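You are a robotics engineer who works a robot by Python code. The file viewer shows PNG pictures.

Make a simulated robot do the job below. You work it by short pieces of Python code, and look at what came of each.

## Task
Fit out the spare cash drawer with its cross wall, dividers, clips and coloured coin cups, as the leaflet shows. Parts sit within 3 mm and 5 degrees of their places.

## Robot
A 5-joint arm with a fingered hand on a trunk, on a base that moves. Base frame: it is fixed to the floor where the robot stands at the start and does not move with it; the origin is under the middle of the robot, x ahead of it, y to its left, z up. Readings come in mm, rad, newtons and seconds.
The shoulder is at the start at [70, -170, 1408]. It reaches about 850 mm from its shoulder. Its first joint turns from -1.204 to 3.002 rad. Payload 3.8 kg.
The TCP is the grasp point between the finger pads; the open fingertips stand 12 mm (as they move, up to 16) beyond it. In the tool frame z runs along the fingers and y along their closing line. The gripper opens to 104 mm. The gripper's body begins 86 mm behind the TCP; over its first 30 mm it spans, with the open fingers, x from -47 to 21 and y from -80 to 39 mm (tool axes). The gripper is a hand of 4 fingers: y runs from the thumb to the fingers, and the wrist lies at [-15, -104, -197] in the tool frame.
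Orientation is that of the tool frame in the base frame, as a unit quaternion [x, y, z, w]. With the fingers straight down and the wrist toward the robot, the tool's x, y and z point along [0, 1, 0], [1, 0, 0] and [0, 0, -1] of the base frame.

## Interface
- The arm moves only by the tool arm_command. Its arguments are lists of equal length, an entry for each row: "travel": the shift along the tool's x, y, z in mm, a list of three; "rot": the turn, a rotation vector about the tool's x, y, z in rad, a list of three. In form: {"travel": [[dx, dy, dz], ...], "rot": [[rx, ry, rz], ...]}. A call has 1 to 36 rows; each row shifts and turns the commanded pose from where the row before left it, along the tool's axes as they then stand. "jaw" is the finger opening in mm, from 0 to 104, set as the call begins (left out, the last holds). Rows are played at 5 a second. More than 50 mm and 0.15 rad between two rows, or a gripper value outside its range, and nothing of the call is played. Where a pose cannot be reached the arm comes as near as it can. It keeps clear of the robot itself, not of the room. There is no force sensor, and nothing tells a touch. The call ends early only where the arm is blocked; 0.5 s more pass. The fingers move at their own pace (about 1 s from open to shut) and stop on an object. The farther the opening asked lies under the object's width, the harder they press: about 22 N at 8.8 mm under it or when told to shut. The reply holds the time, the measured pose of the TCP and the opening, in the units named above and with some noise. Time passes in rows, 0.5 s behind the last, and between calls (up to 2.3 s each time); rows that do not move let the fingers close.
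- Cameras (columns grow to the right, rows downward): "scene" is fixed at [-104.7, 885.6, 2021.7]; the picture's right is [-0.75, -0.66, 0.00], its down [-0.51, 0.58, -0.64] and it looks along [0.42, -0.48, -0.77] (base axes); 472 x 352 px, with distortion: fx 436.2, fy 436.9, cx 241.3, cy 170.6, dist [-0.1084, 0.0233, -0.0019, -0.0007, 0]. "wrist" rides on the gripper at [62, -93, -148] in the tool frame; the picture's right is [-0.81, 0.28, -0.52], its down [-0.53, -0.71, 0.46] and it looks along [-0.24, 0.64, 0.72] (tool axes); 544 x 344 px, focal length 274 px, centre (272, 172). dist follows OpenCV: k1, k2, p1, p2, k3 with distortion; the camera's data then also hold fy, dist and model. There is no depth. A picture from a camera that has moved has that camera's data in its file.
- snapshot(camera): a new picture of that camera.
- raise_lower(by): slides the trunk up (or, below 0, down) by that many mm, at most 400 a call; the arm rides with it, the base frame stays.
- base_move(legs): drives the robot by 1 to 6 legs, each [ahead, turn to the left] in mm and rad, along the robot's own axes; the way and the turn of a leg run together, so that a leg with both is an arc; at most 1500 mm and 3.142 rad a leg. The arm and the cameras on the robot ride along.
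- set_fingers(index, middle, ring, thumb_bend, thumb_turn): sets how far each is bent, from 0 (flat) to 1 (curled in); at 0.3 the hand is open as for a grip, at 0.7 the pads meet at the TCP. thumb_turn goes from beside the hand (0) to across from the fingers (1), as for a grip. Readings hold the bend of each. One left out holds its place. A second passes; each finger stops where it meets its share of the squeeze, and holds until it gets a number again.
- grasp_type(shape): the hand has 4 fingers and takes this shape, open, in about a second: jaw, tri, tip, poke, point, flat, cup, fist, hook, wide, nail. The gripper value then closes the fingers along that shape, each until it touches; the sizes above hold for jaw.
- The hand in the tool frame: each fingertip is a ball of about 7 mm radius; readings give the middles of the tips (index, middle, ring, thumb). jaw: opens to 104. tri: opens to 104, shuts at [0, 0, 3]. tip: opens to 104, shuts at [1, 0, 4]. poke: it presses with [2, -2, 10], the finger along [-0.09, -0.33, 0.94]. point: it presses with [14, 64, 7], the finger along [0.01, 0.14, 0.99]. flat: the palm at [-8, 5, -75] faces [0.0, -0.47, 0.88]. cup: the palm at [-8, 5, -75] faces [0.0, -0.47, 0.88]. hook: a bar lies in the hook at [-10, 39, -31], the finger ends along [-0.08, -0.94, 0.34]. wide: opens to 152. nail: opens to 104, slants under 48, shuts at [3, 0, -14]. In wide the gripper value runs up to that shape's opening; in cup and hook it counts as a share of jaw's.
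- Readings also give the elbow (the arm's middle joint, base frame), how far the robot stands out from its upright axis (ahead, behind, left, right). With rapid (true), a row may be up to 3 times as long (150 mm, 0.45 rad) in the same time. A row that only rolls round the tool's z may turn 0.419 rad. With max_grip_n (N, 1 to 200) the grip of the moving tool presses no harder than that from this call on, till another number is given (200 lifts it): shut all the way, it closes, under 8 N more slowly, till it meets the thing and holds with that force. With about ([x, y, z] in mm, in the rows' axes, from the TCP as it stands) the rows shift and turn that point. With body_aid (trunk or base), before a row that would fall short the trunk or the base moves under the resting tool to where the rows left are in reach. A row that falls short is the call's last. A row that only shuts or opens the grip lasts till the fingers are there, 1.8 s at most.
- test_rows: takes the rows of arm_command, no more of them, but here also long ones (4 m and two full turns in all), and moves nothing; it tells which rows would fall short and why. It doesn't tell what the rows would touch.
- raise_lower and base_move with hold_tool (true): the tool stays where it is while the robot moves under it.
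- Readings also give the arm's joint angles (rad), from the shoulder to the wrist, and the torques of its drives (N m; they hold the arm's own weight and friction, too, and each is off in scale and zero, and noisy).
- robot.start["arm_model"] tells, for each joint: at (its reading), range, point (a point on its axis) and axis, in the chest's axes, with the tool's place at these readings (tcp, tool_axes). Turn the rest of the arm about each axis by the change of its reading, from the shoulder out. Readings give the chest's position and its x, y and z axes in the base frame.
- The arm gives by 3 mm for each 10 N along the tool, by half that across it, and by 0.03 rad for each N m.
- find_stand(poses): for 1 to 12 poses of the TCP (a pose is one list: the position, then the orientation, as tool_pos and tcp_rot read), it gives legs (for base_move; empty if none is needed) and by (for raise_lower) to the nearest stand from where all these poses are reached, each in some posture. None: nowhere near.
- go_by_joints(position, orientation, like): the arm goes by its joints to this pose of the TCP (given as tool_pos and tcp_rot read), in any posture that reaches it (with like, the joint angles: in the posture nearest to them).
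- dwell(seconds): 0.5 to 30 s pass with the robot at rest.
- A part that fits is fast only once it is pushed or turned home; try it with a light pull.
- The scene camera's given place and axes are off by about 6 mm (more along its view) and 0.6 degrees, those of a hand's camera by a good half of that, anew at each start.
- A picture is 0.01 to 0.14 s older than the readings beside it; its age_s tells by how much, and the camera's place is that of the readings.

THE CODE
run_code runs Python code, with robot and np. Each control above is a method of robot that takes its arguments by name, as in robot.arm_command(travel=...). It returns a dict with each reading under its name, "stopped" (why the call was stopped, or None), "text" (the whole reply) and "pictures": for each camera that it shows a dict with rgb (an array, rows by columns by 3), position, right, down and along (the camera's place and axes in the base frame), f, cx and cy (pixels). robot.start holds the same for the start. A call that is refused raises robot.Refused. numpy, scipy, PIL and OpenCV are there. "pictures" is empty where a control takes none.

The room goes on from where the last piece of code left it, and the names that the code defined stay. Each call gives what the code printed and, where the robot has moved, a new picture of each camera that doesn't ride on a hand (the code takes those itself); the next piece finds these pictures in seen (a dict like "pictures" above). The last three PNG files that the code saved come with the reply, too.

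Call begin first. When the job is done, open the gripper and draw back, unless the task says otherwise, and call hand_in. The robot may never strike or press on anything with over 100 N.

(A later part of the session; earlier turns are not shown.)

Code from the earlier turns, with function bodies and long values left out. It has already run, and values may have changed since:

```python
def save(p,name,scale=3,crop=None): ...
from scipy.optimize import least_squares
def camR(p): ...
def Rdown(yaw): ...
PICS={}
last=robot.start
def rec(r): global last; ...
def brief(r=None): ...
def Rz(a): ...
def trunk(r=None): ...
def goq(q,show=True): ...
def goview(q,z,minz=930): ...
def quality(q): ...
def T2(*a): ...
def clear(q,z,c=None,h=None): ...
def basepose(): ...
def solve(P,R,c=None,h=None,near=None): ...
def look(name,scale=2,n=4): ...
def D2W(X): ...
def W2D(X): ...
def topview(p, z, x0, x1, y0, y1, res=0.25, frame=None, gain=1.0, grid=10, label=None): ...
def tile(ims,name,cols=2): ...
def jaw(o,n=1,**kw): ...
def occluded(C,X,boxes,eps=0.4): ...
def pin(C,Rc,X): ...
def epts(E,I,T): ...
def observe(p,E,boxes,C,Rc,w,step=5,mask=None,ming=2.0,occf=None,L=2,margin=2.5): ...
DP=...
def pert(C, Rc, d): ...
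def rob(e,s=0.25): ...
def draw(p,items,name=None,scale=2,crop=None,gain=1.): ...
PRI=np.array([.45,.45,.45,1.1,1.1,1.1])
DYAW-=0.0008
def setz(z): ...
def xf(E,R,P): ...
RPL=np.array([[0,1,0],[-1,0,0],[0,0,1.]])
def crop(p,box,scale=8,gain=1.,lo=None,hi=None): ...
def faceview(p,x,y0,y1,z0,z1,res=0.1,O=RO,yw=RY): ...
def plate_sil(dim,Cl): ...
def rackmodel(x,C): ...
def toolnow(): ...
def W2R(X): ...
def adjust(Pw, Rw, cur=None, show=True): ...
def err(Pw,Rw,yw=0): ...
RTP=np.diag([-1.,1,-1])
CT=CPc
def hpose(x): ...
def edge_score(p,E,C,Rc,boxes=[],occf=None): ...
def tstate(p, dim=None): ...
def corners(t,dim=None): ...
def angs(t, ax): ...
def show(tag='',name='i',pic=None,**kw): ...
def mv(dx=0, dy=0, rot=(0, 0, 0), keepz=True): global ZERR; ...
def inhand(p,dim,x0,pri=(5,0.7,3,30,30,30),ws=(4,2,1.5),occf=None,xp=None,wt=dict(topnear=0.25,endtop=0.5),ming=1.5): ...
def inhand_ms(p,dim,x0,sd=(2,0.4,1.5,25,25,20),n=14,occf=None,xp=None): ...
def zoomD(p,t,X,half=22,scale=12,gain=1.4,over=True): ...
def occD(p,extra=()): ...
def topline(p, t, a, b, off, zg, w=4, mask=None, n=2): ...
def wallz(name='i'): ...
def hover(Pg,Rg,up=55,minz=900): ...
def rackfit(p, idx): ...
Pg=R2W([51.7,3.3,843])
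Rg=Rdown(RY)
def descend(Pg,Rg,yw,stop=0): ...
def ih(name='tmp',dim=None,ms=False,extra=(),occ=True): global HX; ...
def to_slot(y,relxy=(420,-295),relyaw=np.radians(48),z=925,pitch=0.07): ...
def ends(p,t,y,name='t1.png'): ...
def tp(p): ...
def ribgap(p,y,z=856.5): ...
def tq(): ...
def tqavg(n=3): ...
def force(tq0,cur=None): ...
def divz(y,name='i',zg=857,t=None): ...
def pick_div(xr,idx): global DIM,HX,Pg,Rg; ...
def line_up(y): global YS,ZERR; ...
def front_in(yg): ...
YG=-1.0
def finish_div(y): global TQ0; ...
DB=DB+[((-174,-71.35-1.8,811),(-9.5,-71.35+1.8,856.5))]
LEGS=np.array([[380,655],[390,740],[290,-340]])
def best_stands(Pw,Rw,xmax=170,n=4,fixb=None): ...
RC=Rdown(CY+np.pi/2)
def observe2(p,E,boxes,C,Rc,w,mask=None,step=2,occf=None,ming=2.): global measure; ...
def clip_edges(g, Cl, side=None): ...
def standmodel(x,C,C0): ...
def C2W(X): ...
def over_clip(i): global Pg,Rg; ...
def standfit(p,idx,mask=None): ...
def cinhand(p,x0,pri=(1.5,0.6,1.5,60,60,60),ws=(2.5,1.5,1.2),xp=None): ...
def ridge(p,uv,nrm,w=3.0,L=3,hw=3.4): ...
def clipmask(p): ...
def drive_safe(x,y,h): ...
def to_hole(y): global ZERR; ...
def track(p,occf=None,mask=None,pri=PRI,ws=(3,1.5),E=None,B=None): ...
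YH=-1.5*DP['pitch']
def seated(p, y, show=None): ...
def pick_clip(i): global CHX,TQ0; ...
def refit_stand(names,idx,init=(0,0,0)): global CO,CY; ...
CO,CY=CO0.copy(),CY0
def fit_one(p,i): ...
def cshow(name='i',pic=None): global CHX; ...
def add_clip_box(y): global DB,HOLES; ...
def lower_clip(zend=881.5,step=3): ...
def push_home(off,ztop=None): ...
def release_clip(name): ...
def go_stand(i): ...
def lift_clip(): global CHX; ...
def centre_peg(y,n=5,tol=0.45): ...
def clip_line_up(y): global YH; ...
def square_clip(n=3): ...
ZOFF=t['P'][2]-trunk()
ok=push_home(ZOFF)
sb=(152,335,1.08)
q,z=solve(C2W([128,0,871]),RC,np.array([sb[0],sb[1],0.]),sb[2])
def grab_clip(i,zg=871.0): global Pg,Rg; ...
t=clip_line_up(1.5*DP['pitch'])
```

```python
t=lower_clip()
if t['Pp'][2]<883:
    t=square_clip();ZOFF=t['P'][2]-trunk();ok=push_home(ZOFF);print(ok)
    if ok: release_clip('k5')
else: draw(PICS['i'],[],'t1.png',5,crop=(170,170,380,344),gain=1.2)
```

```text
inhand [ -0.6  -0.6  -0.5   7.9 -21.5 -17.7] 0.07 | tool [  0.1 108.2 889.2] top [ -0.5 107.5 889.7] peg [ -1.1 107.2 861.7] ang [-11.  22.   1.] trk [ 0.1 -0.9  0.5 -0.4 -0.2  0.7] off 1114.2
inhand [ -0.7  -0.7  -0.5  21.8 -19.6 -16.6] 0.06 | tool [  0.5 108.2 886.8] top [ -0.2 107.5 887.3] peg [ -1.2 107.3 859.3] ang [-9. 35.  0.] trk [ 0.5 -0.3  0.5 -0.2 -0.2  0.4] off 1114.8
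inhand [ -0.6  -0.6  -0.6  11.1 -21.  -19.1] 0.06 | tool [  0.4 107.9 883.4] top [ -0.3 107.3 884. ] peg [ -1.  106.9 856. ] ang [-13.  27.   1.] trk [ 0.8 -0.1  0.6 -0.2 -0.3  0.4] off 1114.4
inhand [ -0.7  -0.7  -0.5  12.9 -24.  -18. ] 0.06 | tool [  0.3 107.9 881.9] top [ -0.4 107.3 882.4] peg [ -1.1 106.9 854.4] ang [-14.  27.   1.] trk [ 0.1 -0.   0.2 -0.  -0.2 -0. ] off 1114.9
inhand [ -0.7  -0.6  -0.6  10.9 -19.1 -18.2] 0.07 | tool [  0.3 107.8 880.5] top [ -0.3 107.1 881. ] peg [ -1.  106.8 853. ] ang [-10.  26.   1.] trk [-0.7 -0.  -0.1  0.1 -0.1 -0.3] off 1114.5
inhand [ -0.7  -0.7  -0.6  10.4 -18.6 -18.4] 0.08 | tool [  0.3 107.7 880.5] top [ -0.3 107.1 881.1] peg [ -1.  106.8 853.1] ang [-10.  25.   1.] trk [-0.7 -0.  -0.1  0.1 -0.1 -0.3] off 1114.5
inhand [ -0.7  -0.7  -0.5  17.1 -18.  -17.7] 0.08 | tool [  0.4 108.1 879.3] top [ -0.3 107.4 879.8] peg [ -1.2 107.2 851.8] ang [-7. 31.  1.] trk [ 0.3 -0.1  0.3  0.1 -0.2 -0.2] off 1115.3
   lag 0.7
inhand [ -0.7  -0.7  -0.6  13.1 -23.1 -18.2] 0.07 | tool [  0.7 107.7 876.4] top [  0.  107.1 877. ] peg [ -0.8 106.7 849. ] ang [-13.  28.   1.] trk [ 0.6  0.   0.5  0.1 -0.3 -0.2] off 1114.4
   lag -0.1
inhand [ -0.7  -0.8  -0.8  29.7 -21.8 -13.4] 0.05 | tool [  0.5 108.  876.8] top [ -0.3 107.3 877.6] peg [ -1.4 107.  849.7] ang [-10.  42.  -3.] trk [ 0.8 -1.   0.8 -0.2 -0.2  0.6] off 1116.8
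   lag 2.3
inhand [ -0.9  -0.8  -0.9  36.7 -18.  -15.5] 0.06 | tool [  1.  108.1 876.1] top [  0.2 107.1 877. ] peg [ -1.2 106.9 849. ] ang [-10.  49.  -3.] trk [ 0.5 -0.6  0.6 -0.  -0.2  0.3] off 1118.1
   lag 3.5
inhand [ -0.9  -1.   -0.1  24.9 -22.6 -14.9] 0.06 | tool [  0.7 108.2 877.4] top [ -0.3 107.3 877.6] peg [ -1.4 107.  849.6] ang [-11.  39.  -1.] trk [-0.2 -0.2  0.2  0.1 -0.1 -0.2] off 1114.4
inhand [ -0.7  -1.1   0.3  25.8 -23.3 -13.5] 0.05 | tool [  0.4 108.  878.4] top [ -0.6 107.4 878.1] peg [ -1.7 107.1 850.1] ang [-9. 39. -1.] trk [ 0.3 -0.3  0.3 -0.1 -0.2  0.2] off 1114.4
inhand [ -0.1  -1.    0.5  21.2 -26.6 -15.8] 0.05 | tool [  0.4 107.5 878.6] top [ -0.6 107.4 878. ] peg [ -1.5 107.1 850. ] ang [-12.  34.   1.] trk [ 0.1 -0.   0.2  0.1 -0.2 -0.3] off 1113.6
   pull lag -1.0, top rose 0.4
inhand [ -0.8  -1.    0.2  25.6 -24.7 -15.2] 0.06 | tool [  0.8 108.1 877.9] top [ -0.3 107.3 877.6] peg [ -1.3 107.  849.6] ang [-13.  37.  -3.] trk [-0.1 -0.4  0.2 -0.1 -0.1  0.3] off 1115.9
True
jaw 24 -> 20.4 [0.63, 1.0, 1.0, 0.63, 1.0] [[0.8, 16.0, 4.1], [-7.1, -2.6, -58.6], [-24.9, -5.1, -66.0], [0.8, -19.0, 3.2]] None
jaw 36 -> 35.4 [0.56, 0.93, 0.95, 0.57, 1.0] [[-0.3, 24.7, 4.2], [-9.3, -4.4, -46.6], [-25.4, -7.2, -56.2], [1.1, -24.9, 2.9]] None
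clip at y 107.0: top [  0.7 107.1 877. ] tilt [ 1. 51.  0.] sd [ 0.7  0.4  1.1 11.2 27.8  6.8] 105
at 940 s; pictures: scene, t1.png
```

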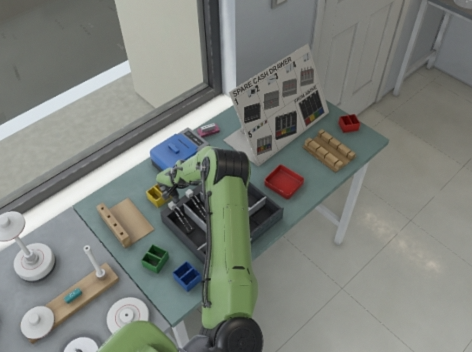

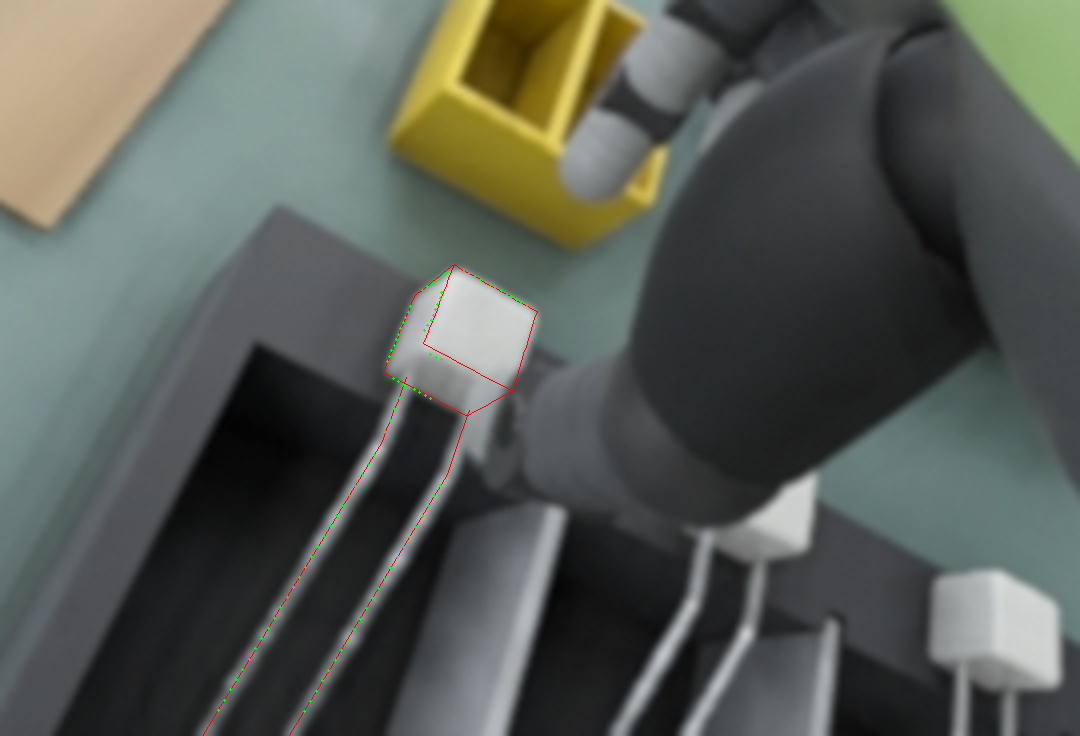

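```python
add_clip_box(YH)
for nm,P,yw in (('e1',D2W([-110,-25,960]),-3),('e2',D2W([-60,-60,985]),-3),('e3',D2W([-130,130,950]),0)):
    s_=solve(P,Rdown(np.radians(yw)));print(s_)
    if s_ is None: continue
    q,z=s_;print(clear(q,z));goview(q,z,minz=945);look(nm)
```

```text
(array([-0.939,  1.91 ,  1.337,  0.196,  1.958]), np.float64(1312.6042765644374))
{'leaf': 218, 'low': 935}
t 944.5 stop None tcp [498.7, 295.1, 959.9] rot [0.725, 0.689, 0.002, -0.002] open 35.7 q [-0.937  1.908  1.335  0.201  1.958] chest [28.1, 862.8, 1313.2] base [25.7, 863.4, 0.006]
(array([-0.944,  2.042,  1.058,  0.473,  2.089]), np.float64(1260.1856068101101))
{'leaf': 173, 'low': 960}
t 947.6 stop None tcp [546.3, 255.4, 985.5] rot [0.727, 0.687, 0.001, -0.001] open 35.7 q [-0.942  2.042  1.058  0.475  2.091] chest [27.2, 863.4, 1260.1] base [25.7, 863.4, 0.006]
(array([-0.927,  2.028,  1.852, -0.286,  2.034]), np.float64(1318.5319703499881))
{'leaf': 371, 'low': 925}
t 952.2 stop None tcp [492.7, 451.1, 950.0] rot [0.706, 0.709, 0.002, 0.001] open 35.7 q [-0.925  2.025  1.852 -0.283  2.028] chest [27.7, 862.8, 1319.3] base [25.7, 863.4, 0.006]
at 953 s; pictures: scene, e1.png, e2.png, e3.png
```

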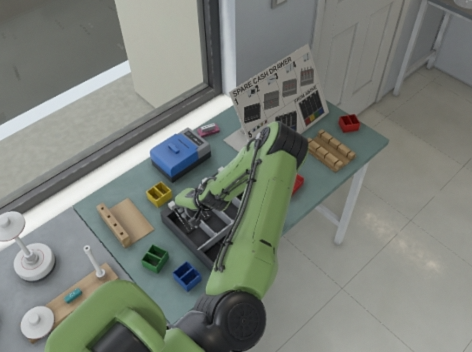

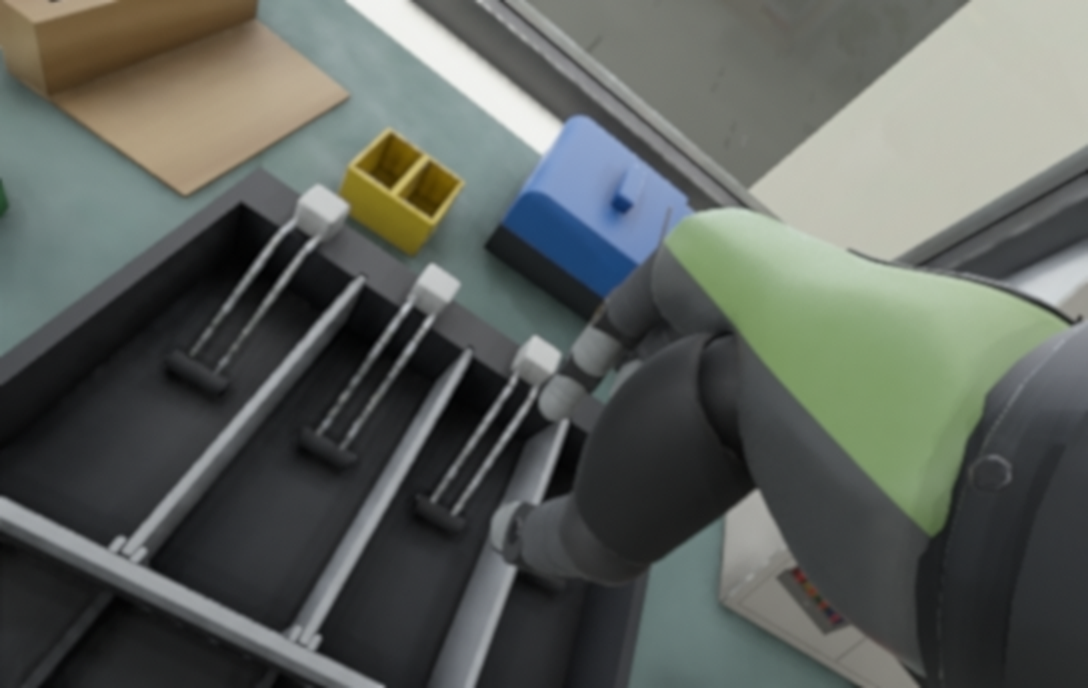

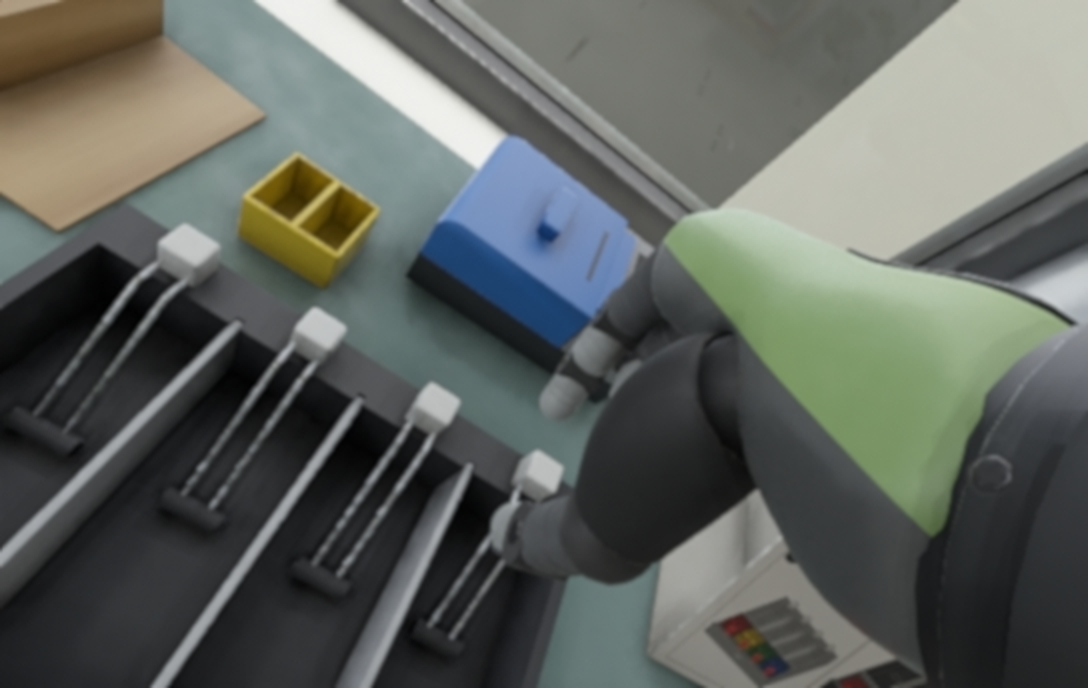

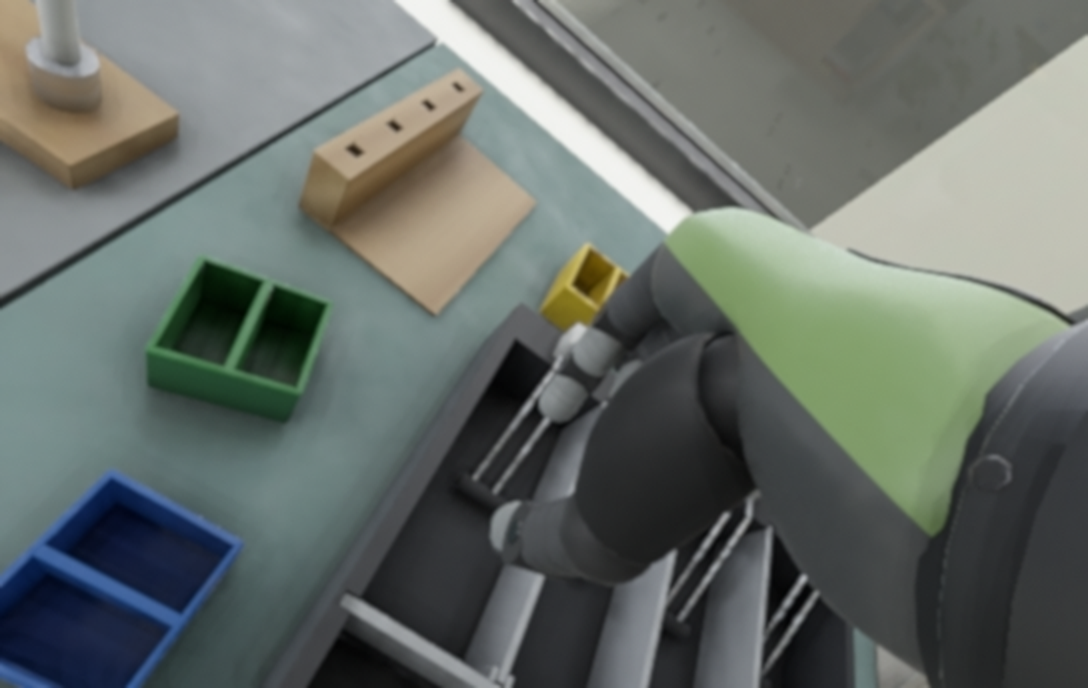

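```python
for k in('e1','e2','e3'):
    t=track(PICS[k]);print(k,t['x'].round(1),t['n'])
tile([topview(tp(PICS[k]),816,-110,-65,-135,135,0.2,gain=2.2,grid=5,label=k) for k in('e1','e2')],'t1.png',1)
print('green');G_=[T2('e3',(205,259),'d7',(331,292),'d6',(262,95)),T2('e3',(331,305),'d7',(407,372),'d6',(351,167)),T2('e3',(298,395),'d7',(329,427),'d6',(289,209)),T2('e3',(148,348),'d7',(241,337),'d6',(186,131))]
print('blue');B_=[T2('e3',(113,471),'d7',(143,409),'d6',(109,185)),T2('e3',(241,543),'d7',(187,530),'d6',(180,281))]
print('yellow');Y_=[T2('e2',(297,154),'e1',(391,129),'d5',(409,88)),T2('e2',(379,211),'e1',(464,184),'d5',(470,150)),T2('e2',(336,257),'e1',(431,224),'d5',(423,174)),T2('e2',(243,197),'e1',(348,167),'d5',(357,108))]
print('red');R_=[T2('w0',(247,459),'w1',(233,491),'r3',(471,490)),T2('w0',(293,563),'w1',(274,582),'r3',(503,562)),T2('w0',(173,629),'w1',(172,637),'r3',(436,594)),T2('w0',(128,503),'w1',(134,534),'r3',(408,516))]
```

```text
e1 [ 0.8 -0.3 -0.2 -0.2 -0.8 -0.8] 145
e2 [ 0.5 -0.5  0.  -1.1 -0.6  0.6] 101
e3 [ 0.2 -0.3  0.2 -0.2 -0.1  0.7] 93
green
[555.6 607.2 841.3] [(0.1, 0.4), (-0.0, -0.3), (0.1, 0.1)]
[574.9 549.3 837.3] [(0.3, -0.6), (-0.3, 0.3), (-0.2, 0.1)]
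[522.2 535.6 836.9] [(0.3, -1.6), (-0.8, 1.1), (-0.3, 0.1)]
[505.4 596.8 836.1] [(0.3, 0.8), (0.3, -0.8), (-0.1, 0.1)]
blue
[456.  573.  839.3] [(-0.2, -0.3), (-0.4, 0.3), (0.3, 0.0)]
[453.7 518.1 836.5] [(0.4, -0.5), (-0.7, 0.1), (0.1, 0.2)]
yellow
[746.7 426.  841.1] [(0.5, 0.2), (-0.1, -0.1), (-0.3, -0.1)]
[742.6 363.1 839.8] [(0.1, 0.1), (0.0, -0.2), (-0.1, 0.1)]
[687.5 368.  840.1] [(-0.3, 0.0), (0.1, -0.1), (0.2, 0.1)]
[694.2 431.5 837.6] [(0.6, 0.0), (0.3, -0.3), (-0.9, 0.1)]
red
[ 462.1 -333.9  840.1] [(-0.9, 0.2), (0.9, 0.4), (-0.1, -0.5)]
[ 426.5 -385.6  836.6] [(-0.5, -0.0), (0.2, -0.6), (0.2, 0.5)]
[ 381.  -352.1  827.5] [(-0.6, -1.7), (-0.0, -0.9), (0.5, 1.9)]
[ 418.3 -301.2  833.7] [(-0.2, 1.2), (0.3, -0.1), (-0.1, -0.7)]
at 953 s; pictures: t1.png
```

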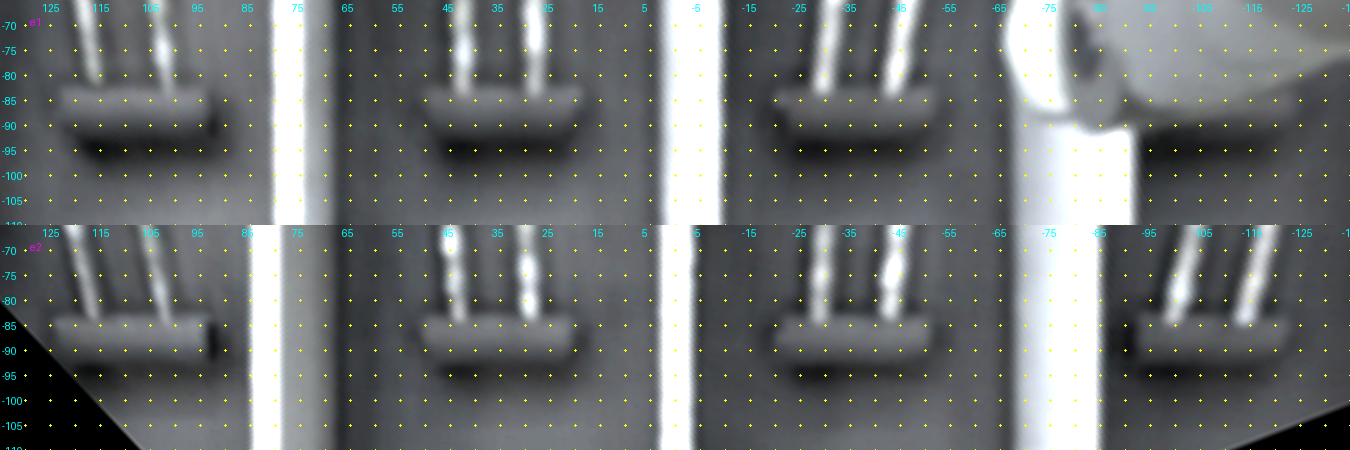

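```python
CUP=dict(A=27.,B=32.,Ab=26.,Bb=31.,H=38.,t=3.,c=2.)
def cup_edges(g,Cl,inner=True):
    # local: y along the long side (across the middle wall), x along the middle wall, origin at the top middle
    A,B,Ab,Bb,H,t,c=[g[k] for k in('A','B','Ab','Bb','H','t','c')]
    sg=[(1,1),(-1,1),(-1,-1),(1,-1)];top=[np.array([a*A,b*B,0]) for a,b in sg];bot=[np.array([a*Ab,b*Bb,-H]) for a,b in sg]
    vis=[]
    for i in range(4):
        j=(i+1)%4;n=np.cross(bot[i]-top[i],top[j]-top[i]);n*=np.sign(n[:2]@(top[i]+top[j])[:2]);vis.append(n@(Cl-top[i])>0)
    E=[]
    for i in range(4):
        j=(i+1)%4
        E.append((top[i],top[j],'ntop' if vis[i] else 'top'))
        if vis[i]:E.append((bot[i],bot[j],'cbot'))
        if vis[i]!=vis[i-1]:E.append((top[i],bot[i],'vert'))
    if inner:
        for s in(1,-1):
            q=[np.array(v,float) for v in((A-t,s*c,0),(A-t,s*(B-t),0),(t-A,s*(B-t),0),(t-A,s*c,0))]
            E+=[(q[i],q[(i+1)%4],'in') for i in range(4)]
    return E
WTU=dict(ntop=0.4,cbot=0.7)
WTU['in']=0.6
CUPS=dict(green=[539.5,572.,105.],blue=[423.,547.,-2.4],yellow=[717.5,397.,85.5],red=[422.,-343.,55.5])
CV=dict(green=['e3','d7','d6','i1','dv1'],blue=['d7','d6','e3','o4','dv1'],yellow=['e2','e1','d5','d4'],red=['w0','w1','r3'])
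un=list(CUP);cl=list(CUPS);allv=sorted(set(sum(CV.values(),[])))
x=np.r_[[CUP[k] for k in un],838.5,np.concatenate([[v[0],v[1],np.radians(v[2])*1000] for v in CUPS.values()]),np.zeros(6*len(allv))];NP=8+12
def cupmod(x,ci,C0,x0):
    g=dict(zip(un,x));R=Rz(x[10+3*ci]/1000-np.pi/2);P=np.array([x[8+3*ci],x[9+3*ci],x[7]])
    R0=Rz(x0[10+3*ci]/1000-np.pi/2);P0=np.array([x0[8+3*ci],x0[9+3*ci],x0[7]])
    return g,R,P,R0.T@(C0-P0)
def cupE(x,ci,C0,x0):
    g,R,P,Cl=cupmod(x,ci,C0,x0)
    E=cup_edges(g,Cl);E0=cup_edges(dict(zip(un,x0)),Cl)
    if [e[2] for e in E]!=[e[2] for e in E0]: E=E0
    return xf(E,R,P)
for w in(4,2.5,1.5,1.5):
    OB=[];x0=x.copy()
    for ci,c_ in enumerate(cl):
        for k in CV[c_]:
            p=PICS[k];vi=allv.index(k);C,Rc=pert(p['position'],camR(p),x[NP+6*vi:NP+6*vi+6]);E=cupE(x,ci,p['position'],x0)
            I,T,uv,nr,g=observe(p,E,[],C,Rc,w,step=3,occf=lambda X:occluded(W2D(C),W2D(X),DB[:5]));OB.append((ci,k,vi,I,T,uv,nr,g*np.array([WTU.get(E[j][2],1) for j in I])))
    def f(x,raw=False):
        out=[]
        for ci,k,vi,I,T,uv,nr,g in OB:
            p=PICS[k];C,Rc=pert(p['position'],camR(p),x[NP+6*vi:NP+6*vi+6]);e=((pin(C,Rc,epts(cupE(x,ci,p['position'],x0),I,T)[0])[0]-uv)*nr).sum(1);out.append(e if raw else rob(e)*g*.5)
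        return out if raw else np.concatenate(out+[(x[NP:].reshape(-1,6)/PRI).ravel()])
    o=least_squares(f,x,max_nfev=8);x=o.x
print(dict(zip(un,x[:7].round(2).tolist())),x[7],x[8:NP].reshape(4,3));print([(o_[1],len(e),round(float(np.median(np.abs(e))),2)) for o_,e in zip(OB,f(x,True))])
CUP=dict(zip(un,x[:7].tolist()));CUPZ=x[7];CUPS={c_:np.array([x[8+3*i],x[9+3*i],x[10+3*i]/1000]) for i,c_ in enumerate(cl)}
ims=[]
for ci,k in((0,'d7'),(1,'d7'),(2,'e2'),(3,'w0')):
    p=PICS[k];vi=allv.index(k);C,Rc=pert(p['position'],camR(p),x[NP+6*vi:NP+6*vi+6]);E=cupE(x,ci,p['position'],x)
    u=pin(C,Rc,np.array([[x[8+3*ci],x[9+3*ci],825]]))[0][0];u=np.clip(u,60,[484,284]).astype(int);ims.append(draw(p,[('E',(E,C,Rc),(255,255,255))],None,4.5,crop=(u[0]-60,u[1]-60,u[0]+60,u[1]+60),gain=1.3))
tile(ims,'t1.png')
tile([topview(PICS[k],822,-250,-172,-150,150,0.23,gain=2.2,grid=5,label=k) for k in('d3','d1','dv2')],'t2.png',1)
```

```text
{'A': 25.53, 'B': 29.5, 'Ab': 28.67, 'Bb': 33.08, 'H': 38.75, 't': 0.03, 'c': 2.4} 840.5543705651601 [[ 539.339  572.732 1831.896]
 [ 422.896  547.156  -50.777]
 [ 718.96   397.461 1502.275]
 [ 422.113 -342.669  955.305]]
[('e3', 213, 0.09), ('d7', 188, 0.11), ('d6', 177, 0.2), ('i1', 204, 0.18), ('dv1', 108, 0.41), ('d7', 224, 0.28), ('d6', 184, 0.1), ('e3', 222, 0.29), ('o4', 118, 0.14), ('dv1', 138, 0.16), ('e2', 144, 0.19), ('e1', 122, 0.23), ('d5', 122, 0.33), ('d4', 71, 0.36), ('w0', 215, 0.07), ('w1', 184, 0.09), ('r3', 107, 0.15)]
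at 953 s; pictures: t1.png, t2.png
```

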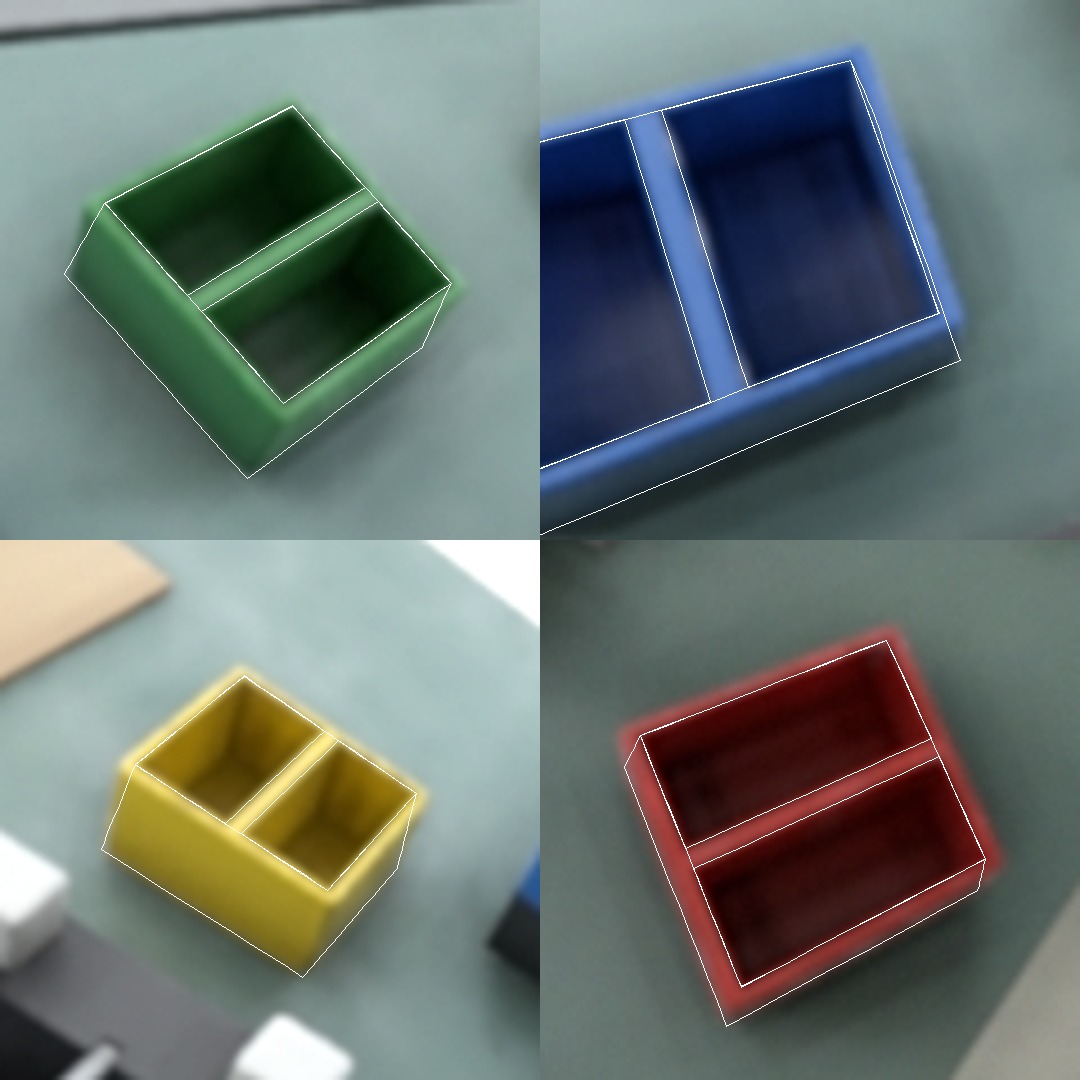

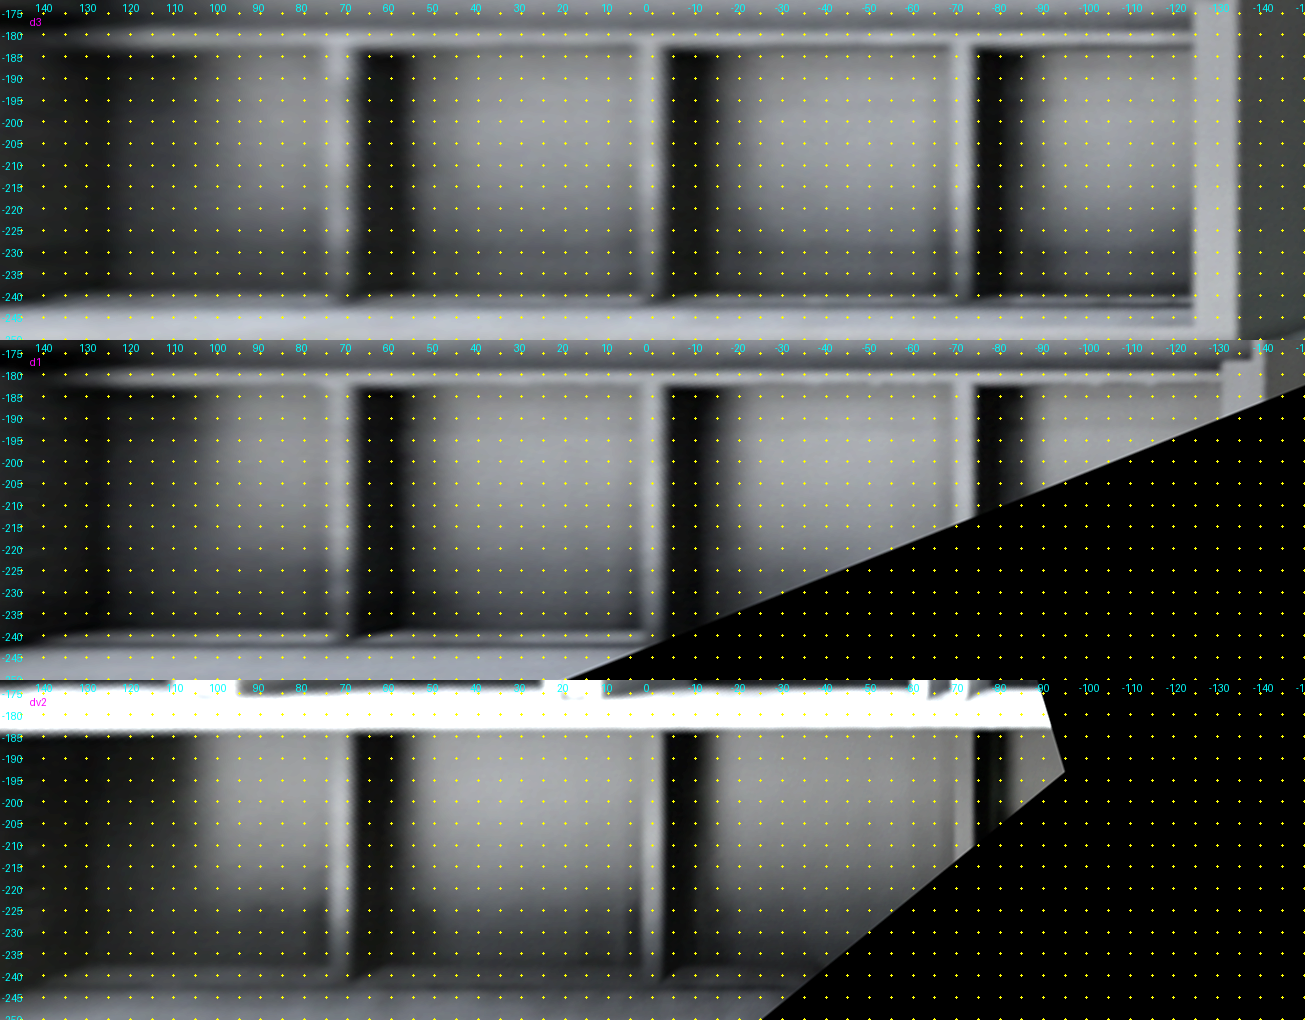

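```python
brief()
print(CUP,CUPS,CUPZ)
print(list(PICS.keys())[-30:])
```

```text
t 952.8 stop None tcp [492.7, 451.2, 949.7] rot [0.706, 0.708, 0.002, 0.001] open 35.7 q [-0.925  2.025  1.852 -0.283  2.028] chest [27.9, 862.8, 1319.1] base [25.7, 863.4, 0.006]
{'A': 25.52821764965411, 'B': 29.500292158568442, 'Ab': 28.671848700449086, 'Bb': 33.07754205991619, 'H': 38.750634994292504, 't': 0.03470131485887293, 'c': 2.399871828007534} {'green': array([539.339, 572.732,   1.832]), 'blue': array([422.896, 547.156,  -0.051]), 'yellow': array([718.96 , 397.461,   1.502]), 'red': array([ 422.113, -342.669,    0.955])} 840.5543705651601
['g3', 'g4', 'g5', 'g6', 'g7', 'i1', 'i', 'cw1', 'v1', 'v2', 'dv1', 'v1b', 'dv2', 'dv3', 'c1', 'c2', 'c3', 'c4', 'c5', 'c6', 'k1', 'k2', 'c7', 'c5b', 'k3', 'k4', 'k5', 'e1', 'e2', 'e3']
at 953 s; pictures: none, as the robot has not moved
```

```python
r=robot.snapshot(camera='scene')
from PIL import Image
im=Image.fromarray(r['pictures']['scene']['rgb']).resize((1416,1056),Image.LANCZOS);im.save('/tmp/sc.png')
```

```text
at 953 s; pictures: sc.png
```

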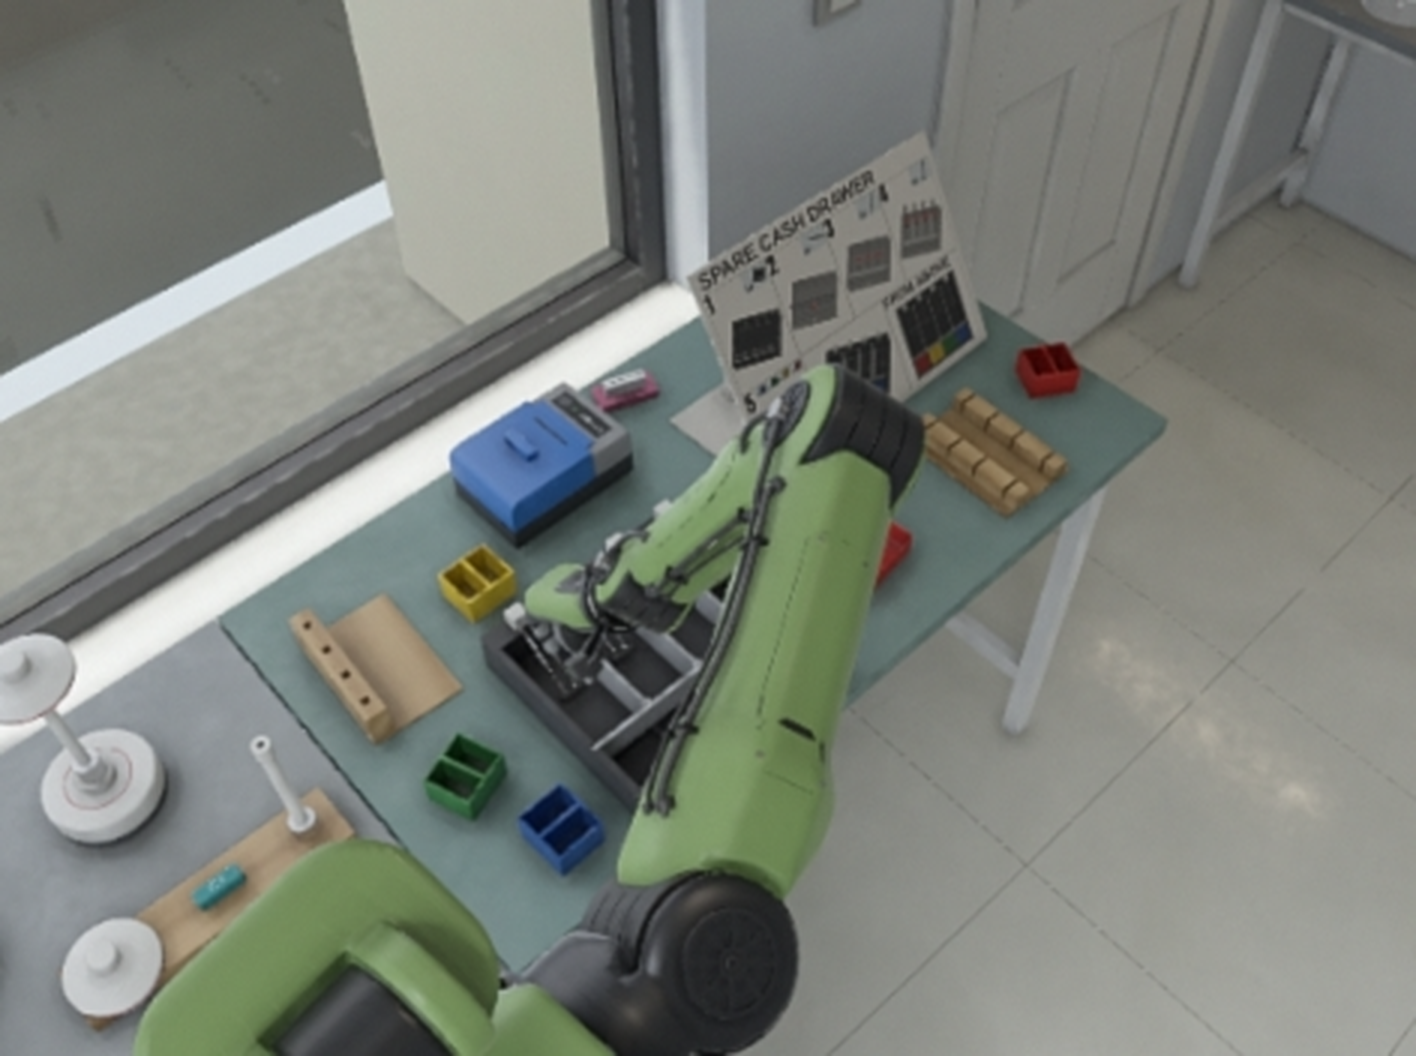

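```python
print(WTU, RTP, CT, YG)
tile([Image.fromarray(PICS[k]['rgb']).resize((1088,688),Image.LANCZOS) for k in('e1','e2','e3')],'e.png',2)
```

```text
{'ntop': 0.4, 'cbot': 0.7, 'in': 0.6} [[-1.  0.  0.]
 [ 0.  1.  0.]
 [ 0.  0. -1.]] [  62.881  -92.439 -149.872] -1.0
at 953 s; pictures: none, as the robot has not moved
```

```python
import os
print(os.getcwd(), os.path.exists('e.png'))
for k in('e1','e2','e3'): save(PICS[k],k+'_b.png',2)
```

```text
/workdir/runs/start0 True
at 953 s; pictures: e1_b.png, e2_b.png, e3_b.png
```

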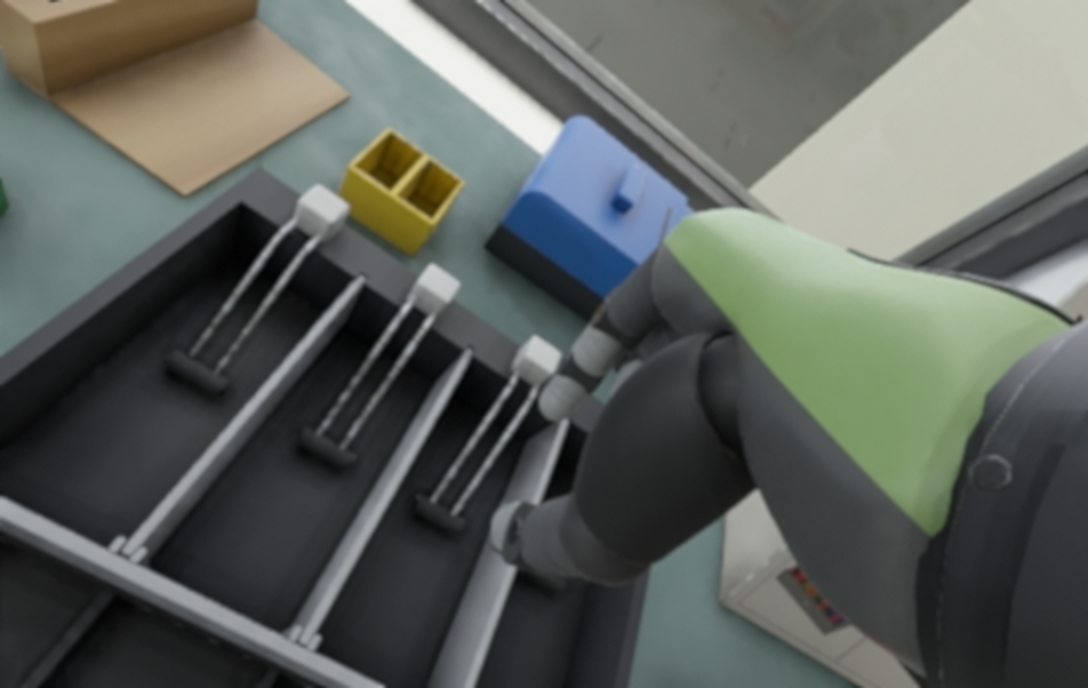

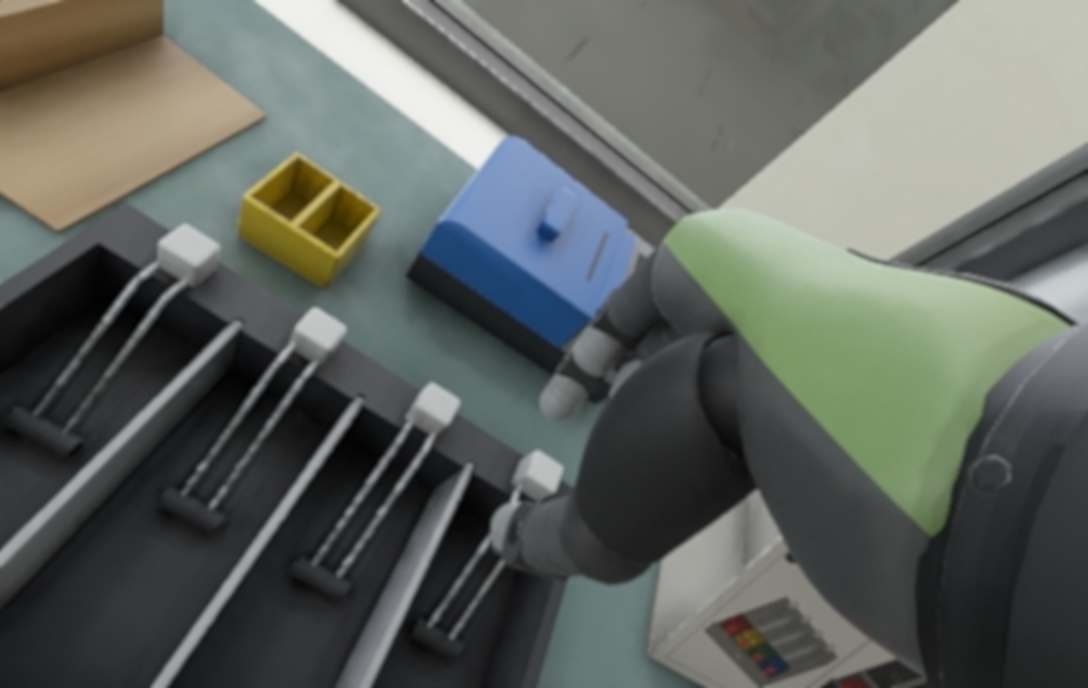

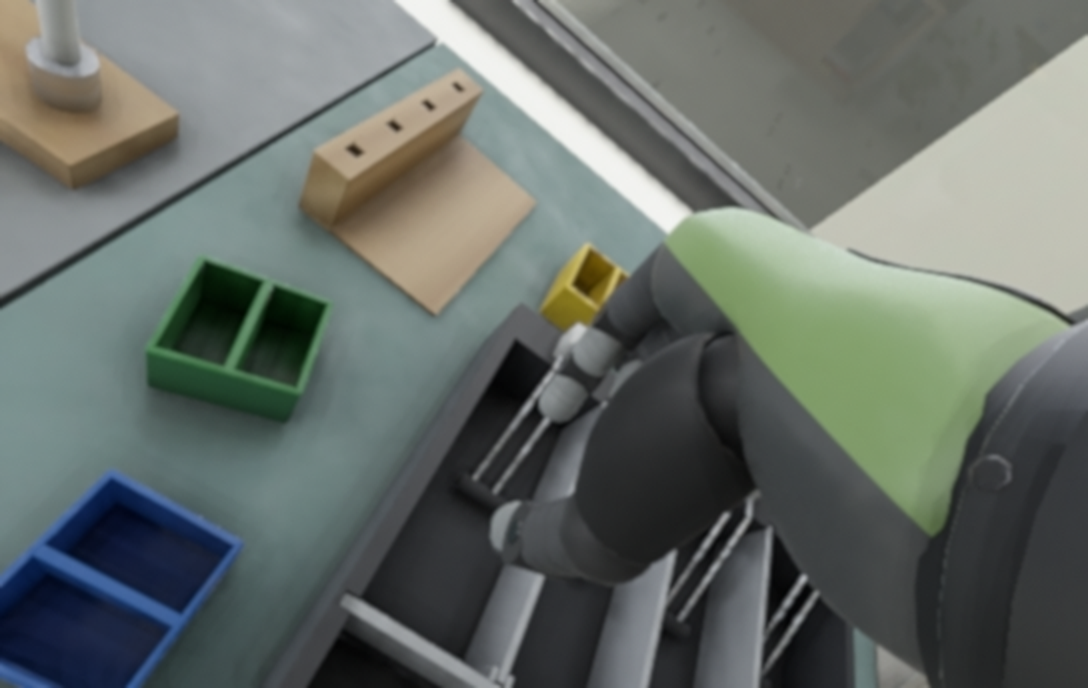

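```python
CUP.update(A=28.2,B=32.3,Ab=28.2,Bb=32.3,t=2.7,c=2.3,H=38.7)
BAY=dict(red=107.0,yellow=35.7,green=-35.7,blue=-107.0);BX=-210.7
for k,v in CUPS.items():
    print(k,v)
    o=best_stands(np.r_[v[:2],836],Rdown(v[2]),n=3)
for k,y in BAY.items():
    print('bay',k,D2W([BX,y,845]).round(1))
    o=best_stands(D2W([BX,y,845]),Rdown(DYAW+np.pi/2),n=3)
print([ (k,globals()[k]) for k in('HX','XP','CHX') if k in globals()])
```

```text
green [539.339 572.732   1.832]
  1.81 [132.81 216.04   1.31] [-0.79  2.14  2.06 -0.12  1.74] 1152 rel 30 450 -300 [-0.98 -0.66 -1.64  0.04  0.03  0.05  0.36]
  1.85 [108.66 222.53   1.31] [-0.81  2.08  1.98 -0.06  1.68] 1167 rel 30 450 -325 [-0.98 -0.52 -1.68  0.04  0.03  0.05  0.34]
  1.85 [146.72 105.45   1.48] [-0.8   2.2   1.86 -0.03  1.94] 1137 rel 20 500 -350 [-1.04 -0.38 -4.    0.03  0.03  0.05  0.35]
blue [422.896 547.156  -0.051]
  1.72 [125.22 998.7   -0.4 ] [-0.81  2.17  2.11 -0.29  1.9 ] 1157 rel 20 450 -300 [-0.79 -0.64 -1.27  0.04  0.03  0.05  0.34]
  1.75 [ 111.92 1031.46   -0.4 ] [-0.81  2.18  1.99 -0.17  1.91] 1150 rel 20 475 -325 [-0.9  -0.51 -2.52  0.03  0.03  0.05  0.35]
  1.85 [  98.63 1064.22   -0.4 ] [-0.8   2.2   1.86 -0.03  1.94] 1137 rel 20 500 -350 [-1.04 -0.38 -4.    0.03  0.03  0.05  0.35]
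yellow [718.96  397.461   1.502]
  2.02 [142.67 212.68   0.98] [-0.82  2.07  1.78  0.14  1.67] 1161 rel 30 475 -375 [-1.12 -0.26 -3.21  0.03  0.03  0.05  0.33]
  2.09 [154.69 316.22   0.8 ] [-0.83  2.05  1.84  0.18  1.5 ] 1171 rel 40 450 -350 [-1.12 -0.36 -2.75  0.03  0.03  0.05  0.32]
  2.10 [150.52 102.7    1.15] [-0.83  2.11  1.72  0.1   1.84] 1150 rel 20 500 -400 [-1.09 -0.15 -4.06  0.03  0.03  0.05  0.32]
red [ 422.113 -342.669    0.955]
  1.72 [-118.63 -352.48    0.61] [-0.81  2.17  2.11 -0.29  1.9 ] 1157 rel 20 450 -300 [-0.79 -0.64 -1.27  0.04  0.03  0.05  0.34]
  1.75 [-153.42 -346.17    0.61] [-0.81  2.18  1.99 -0.17  1.91] 1150 rel 20 475 -325 [-0.9  -0.51 -2.52  0.03  0.03  0.05  0.35]
  1.81 [-112.12 -258.43    0.43] [-0.79  2.14  2.06 -0.12  1.74] 1152 rel 30 450 -300 [-0.98 -0.66 -1.64  0.04  0.03  0.05  0.36]
bay red [410.7 436.1 845. ]
  1.72 [-51.33 154.87   1.13] [-0.81  2.17  2.11 -0.29  1.9 ] 1166 rel 20 450 -300 [-0.79 -0.64 -1.27  0.04  0.03  0.05  0.34]
  1.75 [-84.55 142.77   1.13] [-0.81  2.18  1.99 -0.17  1.91] 1159 rel 20 475 -325 [-0.9  -0.51 -2.52  0.03  0.03  0.05  0.35]
  1.81 [-93.14 239.37   0.96] [-0.79  2.14  2.06 -0.12  1.74] 1161 rel 30 450 -300 [-0.98 -0.66 -1.64  0.04  0.03  0.05  0.36]
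bay yellow [404.5 365.  845. ]
  1.72 [-57.51  83.84   1.13] [-0.81  2.17  2.11 -0.29  1.9 ] 1166 rel 20 450 -300 [-0.79 -0.64 -1.27  0.04  0.03  0.05  0.34]
  1.75 [-90.73  71.74   1.13] [-0.81  2.18  1.99 -0.17  1.91] 1159 rel 20 475 -325 [-0.9  -0.51 -2.52  0.03  0.03  0.05  0.35]
  1.81 [-99.32 168.34   0.96] [-0.79  2.14  2.06 -0.12  1.74] 1161 rel 30 450 -300 [-0.98 -0.66 -1.64  0.04  0.03  0.05  0.36]
bay green [398.3 293.9 845. ]
  1.72 [-63.71  12.71   1.13] [-0.81  2.17  2.11 -0.29  1.9 ] 1166 rel 20 450 -300 [-0.79 -0.64 -1.27  0.04  0.03  0.05  0.34]
  1.75 [-96.93   0.61   1.13] [-0.81  2.18  1.99 -0.17  1.91] 1159 rel 20 475 -325 [-0.9  -0.51 -2.52  0.03  0.03  0.05  0.35]
  1.81 [-105.52   97.21    0.96] [-0.79  2.14  2.06 -0.12  1.74] 1161 rel 30 450 -300 [-0.98 -0.66 -1.64  0.04  0.03  0.05  0.36]
bay blue [392.1 222.9 845. ]
  1.72 [-69.89 -58.32   1.13] [-0.81  2.17  2.11 -0.29  1.9 ] 1166 rel 20 450 -300 [-0.79 -0.64 -1.27  0.04  0.03  0.05  0.34]
  1.75 [-103.11  -70.42    1.13] [-0.81  2.18  1.99 -0.17  1.91] 1159 rel 20 475 -325 [-0.9  -0.51 -2.52  0.03  0.03  0.05  0.35]
  1.81 [-111.7    26.18    0.96] [-0.79  2.14  2.06 -0.12  1.74] 1161 rel 30 450 -300 [-0.98 -0.66 -1.64  0.04  0.03  0.05  0.36]
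[('HX', array([ -1.724,   0.162, -11.247,  84.152,  15.882,  29.781])), ('XP', [0, -0.3, -1.5, 20, 0, -15]), ('CHX', array([ -0.777,  -1.047,   0.241,  25.566, -24.683, -15.205]))]
at 953 s; pictures: none, as the robot has not moved
```

```python
v=CUPS['blue'];Pg=np.r_[v[:2],836];Rg=Rdown(v[2])
for b in [basepose(),(20,863,-0.1),(20,920,-0.2),(0,900,-0.1),(-30,880,0),(30,960,-0.25)]:
    s=solve(Pg,Rg,np.r_[b[:2],0],b[2])
    print(np.round(b,2),None if s is None else (s[0].round(2),round(s[1]),np.round(quality(s[0]),2),clear(s[0],s[1],np.r_[b[:2],0],b[2])))
print(LEGS)
```

```text
[ 27.9  862.8    0.01] (array([-0.94,  2.03,  2.29, -0.75,  2.08]), 1200, array([-0.3 , -0.6 ,  0.32,  0.05,  0.05,  0.08,  0.21]), {'leaf': 458, 'low': 811})
[ 20.  863.   -0.1] (array([-0.9 ,  2.34,  2.29, -0.68,  2.3 ]), 1162, array([-0.27, -0.53, -3.83,  0.04,  0.05,  0.07,  0.22]), {'leaf': 458, 'low': 811})
[ 20.  920.   -0.2] (array([-0.84,  2.36,  2.16, -0.46,  2.24]), 1145, array([-0.54, -0.55, -4.36,  0.03,  0.04,  0.06,  0.21]), {'leaf': 458, 'low': 811})
[  0.  900.   -0.1] (array([-0.9 ,  2.28,  2.15, -0.54,  2.24]), 1171, array([-0.41, -0.44, -3.65,  0.04,  0.04,  0.07,  0.25]), {'leaf': 458, 'low': 811})
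[-30 880   0] (array([-0.95,  2.23,  2.11, -0.58,  2.27]), 1189, array([-0.32, -0.33, -4.05,  0.04,  0.04,  0.07,  0.2 ]), {'leaf': 458, 'low': 811})
[ 30.   960.    -0.25] (array([-0.82,  2.32,  2.07, -0.34,  2.16]), 1142, array([-0.69, -0.53, -4.13,  0.03,  0.03,  0.06,  0.25]), {'leaf': 458, 'low': 811})
[[ 380  655]
 [ 390  740]
 [ 290 -340]]
at 953 s; pictures: none, as the robot has not moved
```

```python
rec(robot.grasp_type(shape='tri'))
jaw(16,n=6,max_grip_n=12)
hover(Pg,Rg,up=55,minz=885)
err(Pg,Rg,v[2])
p=look('b1',2)
```

```text
jaw 16 -> 16.8 [0.64, 0.64, 0.95, 0.64, 1.0] [[8.5, 14.9, 3.6], [-9.6, 14.0, 4.2], [-24.7, -6.8, -55.0], [0.6, -15.7, 2.6]] None
q [-0.94  2.03  2.29 -0.75  2.08] 1255 {'leaf': 465, 'low': 866} {'leaf': 458, 'low': 811}
t 959.2 stop None tcp [424.3, 548.6, 892.3] rot [0.726, 0.688, 0.002, 0.0] open 16.8 q [-0.941  2.033  2.29  -0.759  2.084] chest [27.8, 863.1, 1254.7] base [25.7, 863.4, 0.006]
err [ 0.4  0.6 55.4] [ 2.  -2.3 -3.3] trunk -153.0
at 960 s; pictures: scene, b1.png
```

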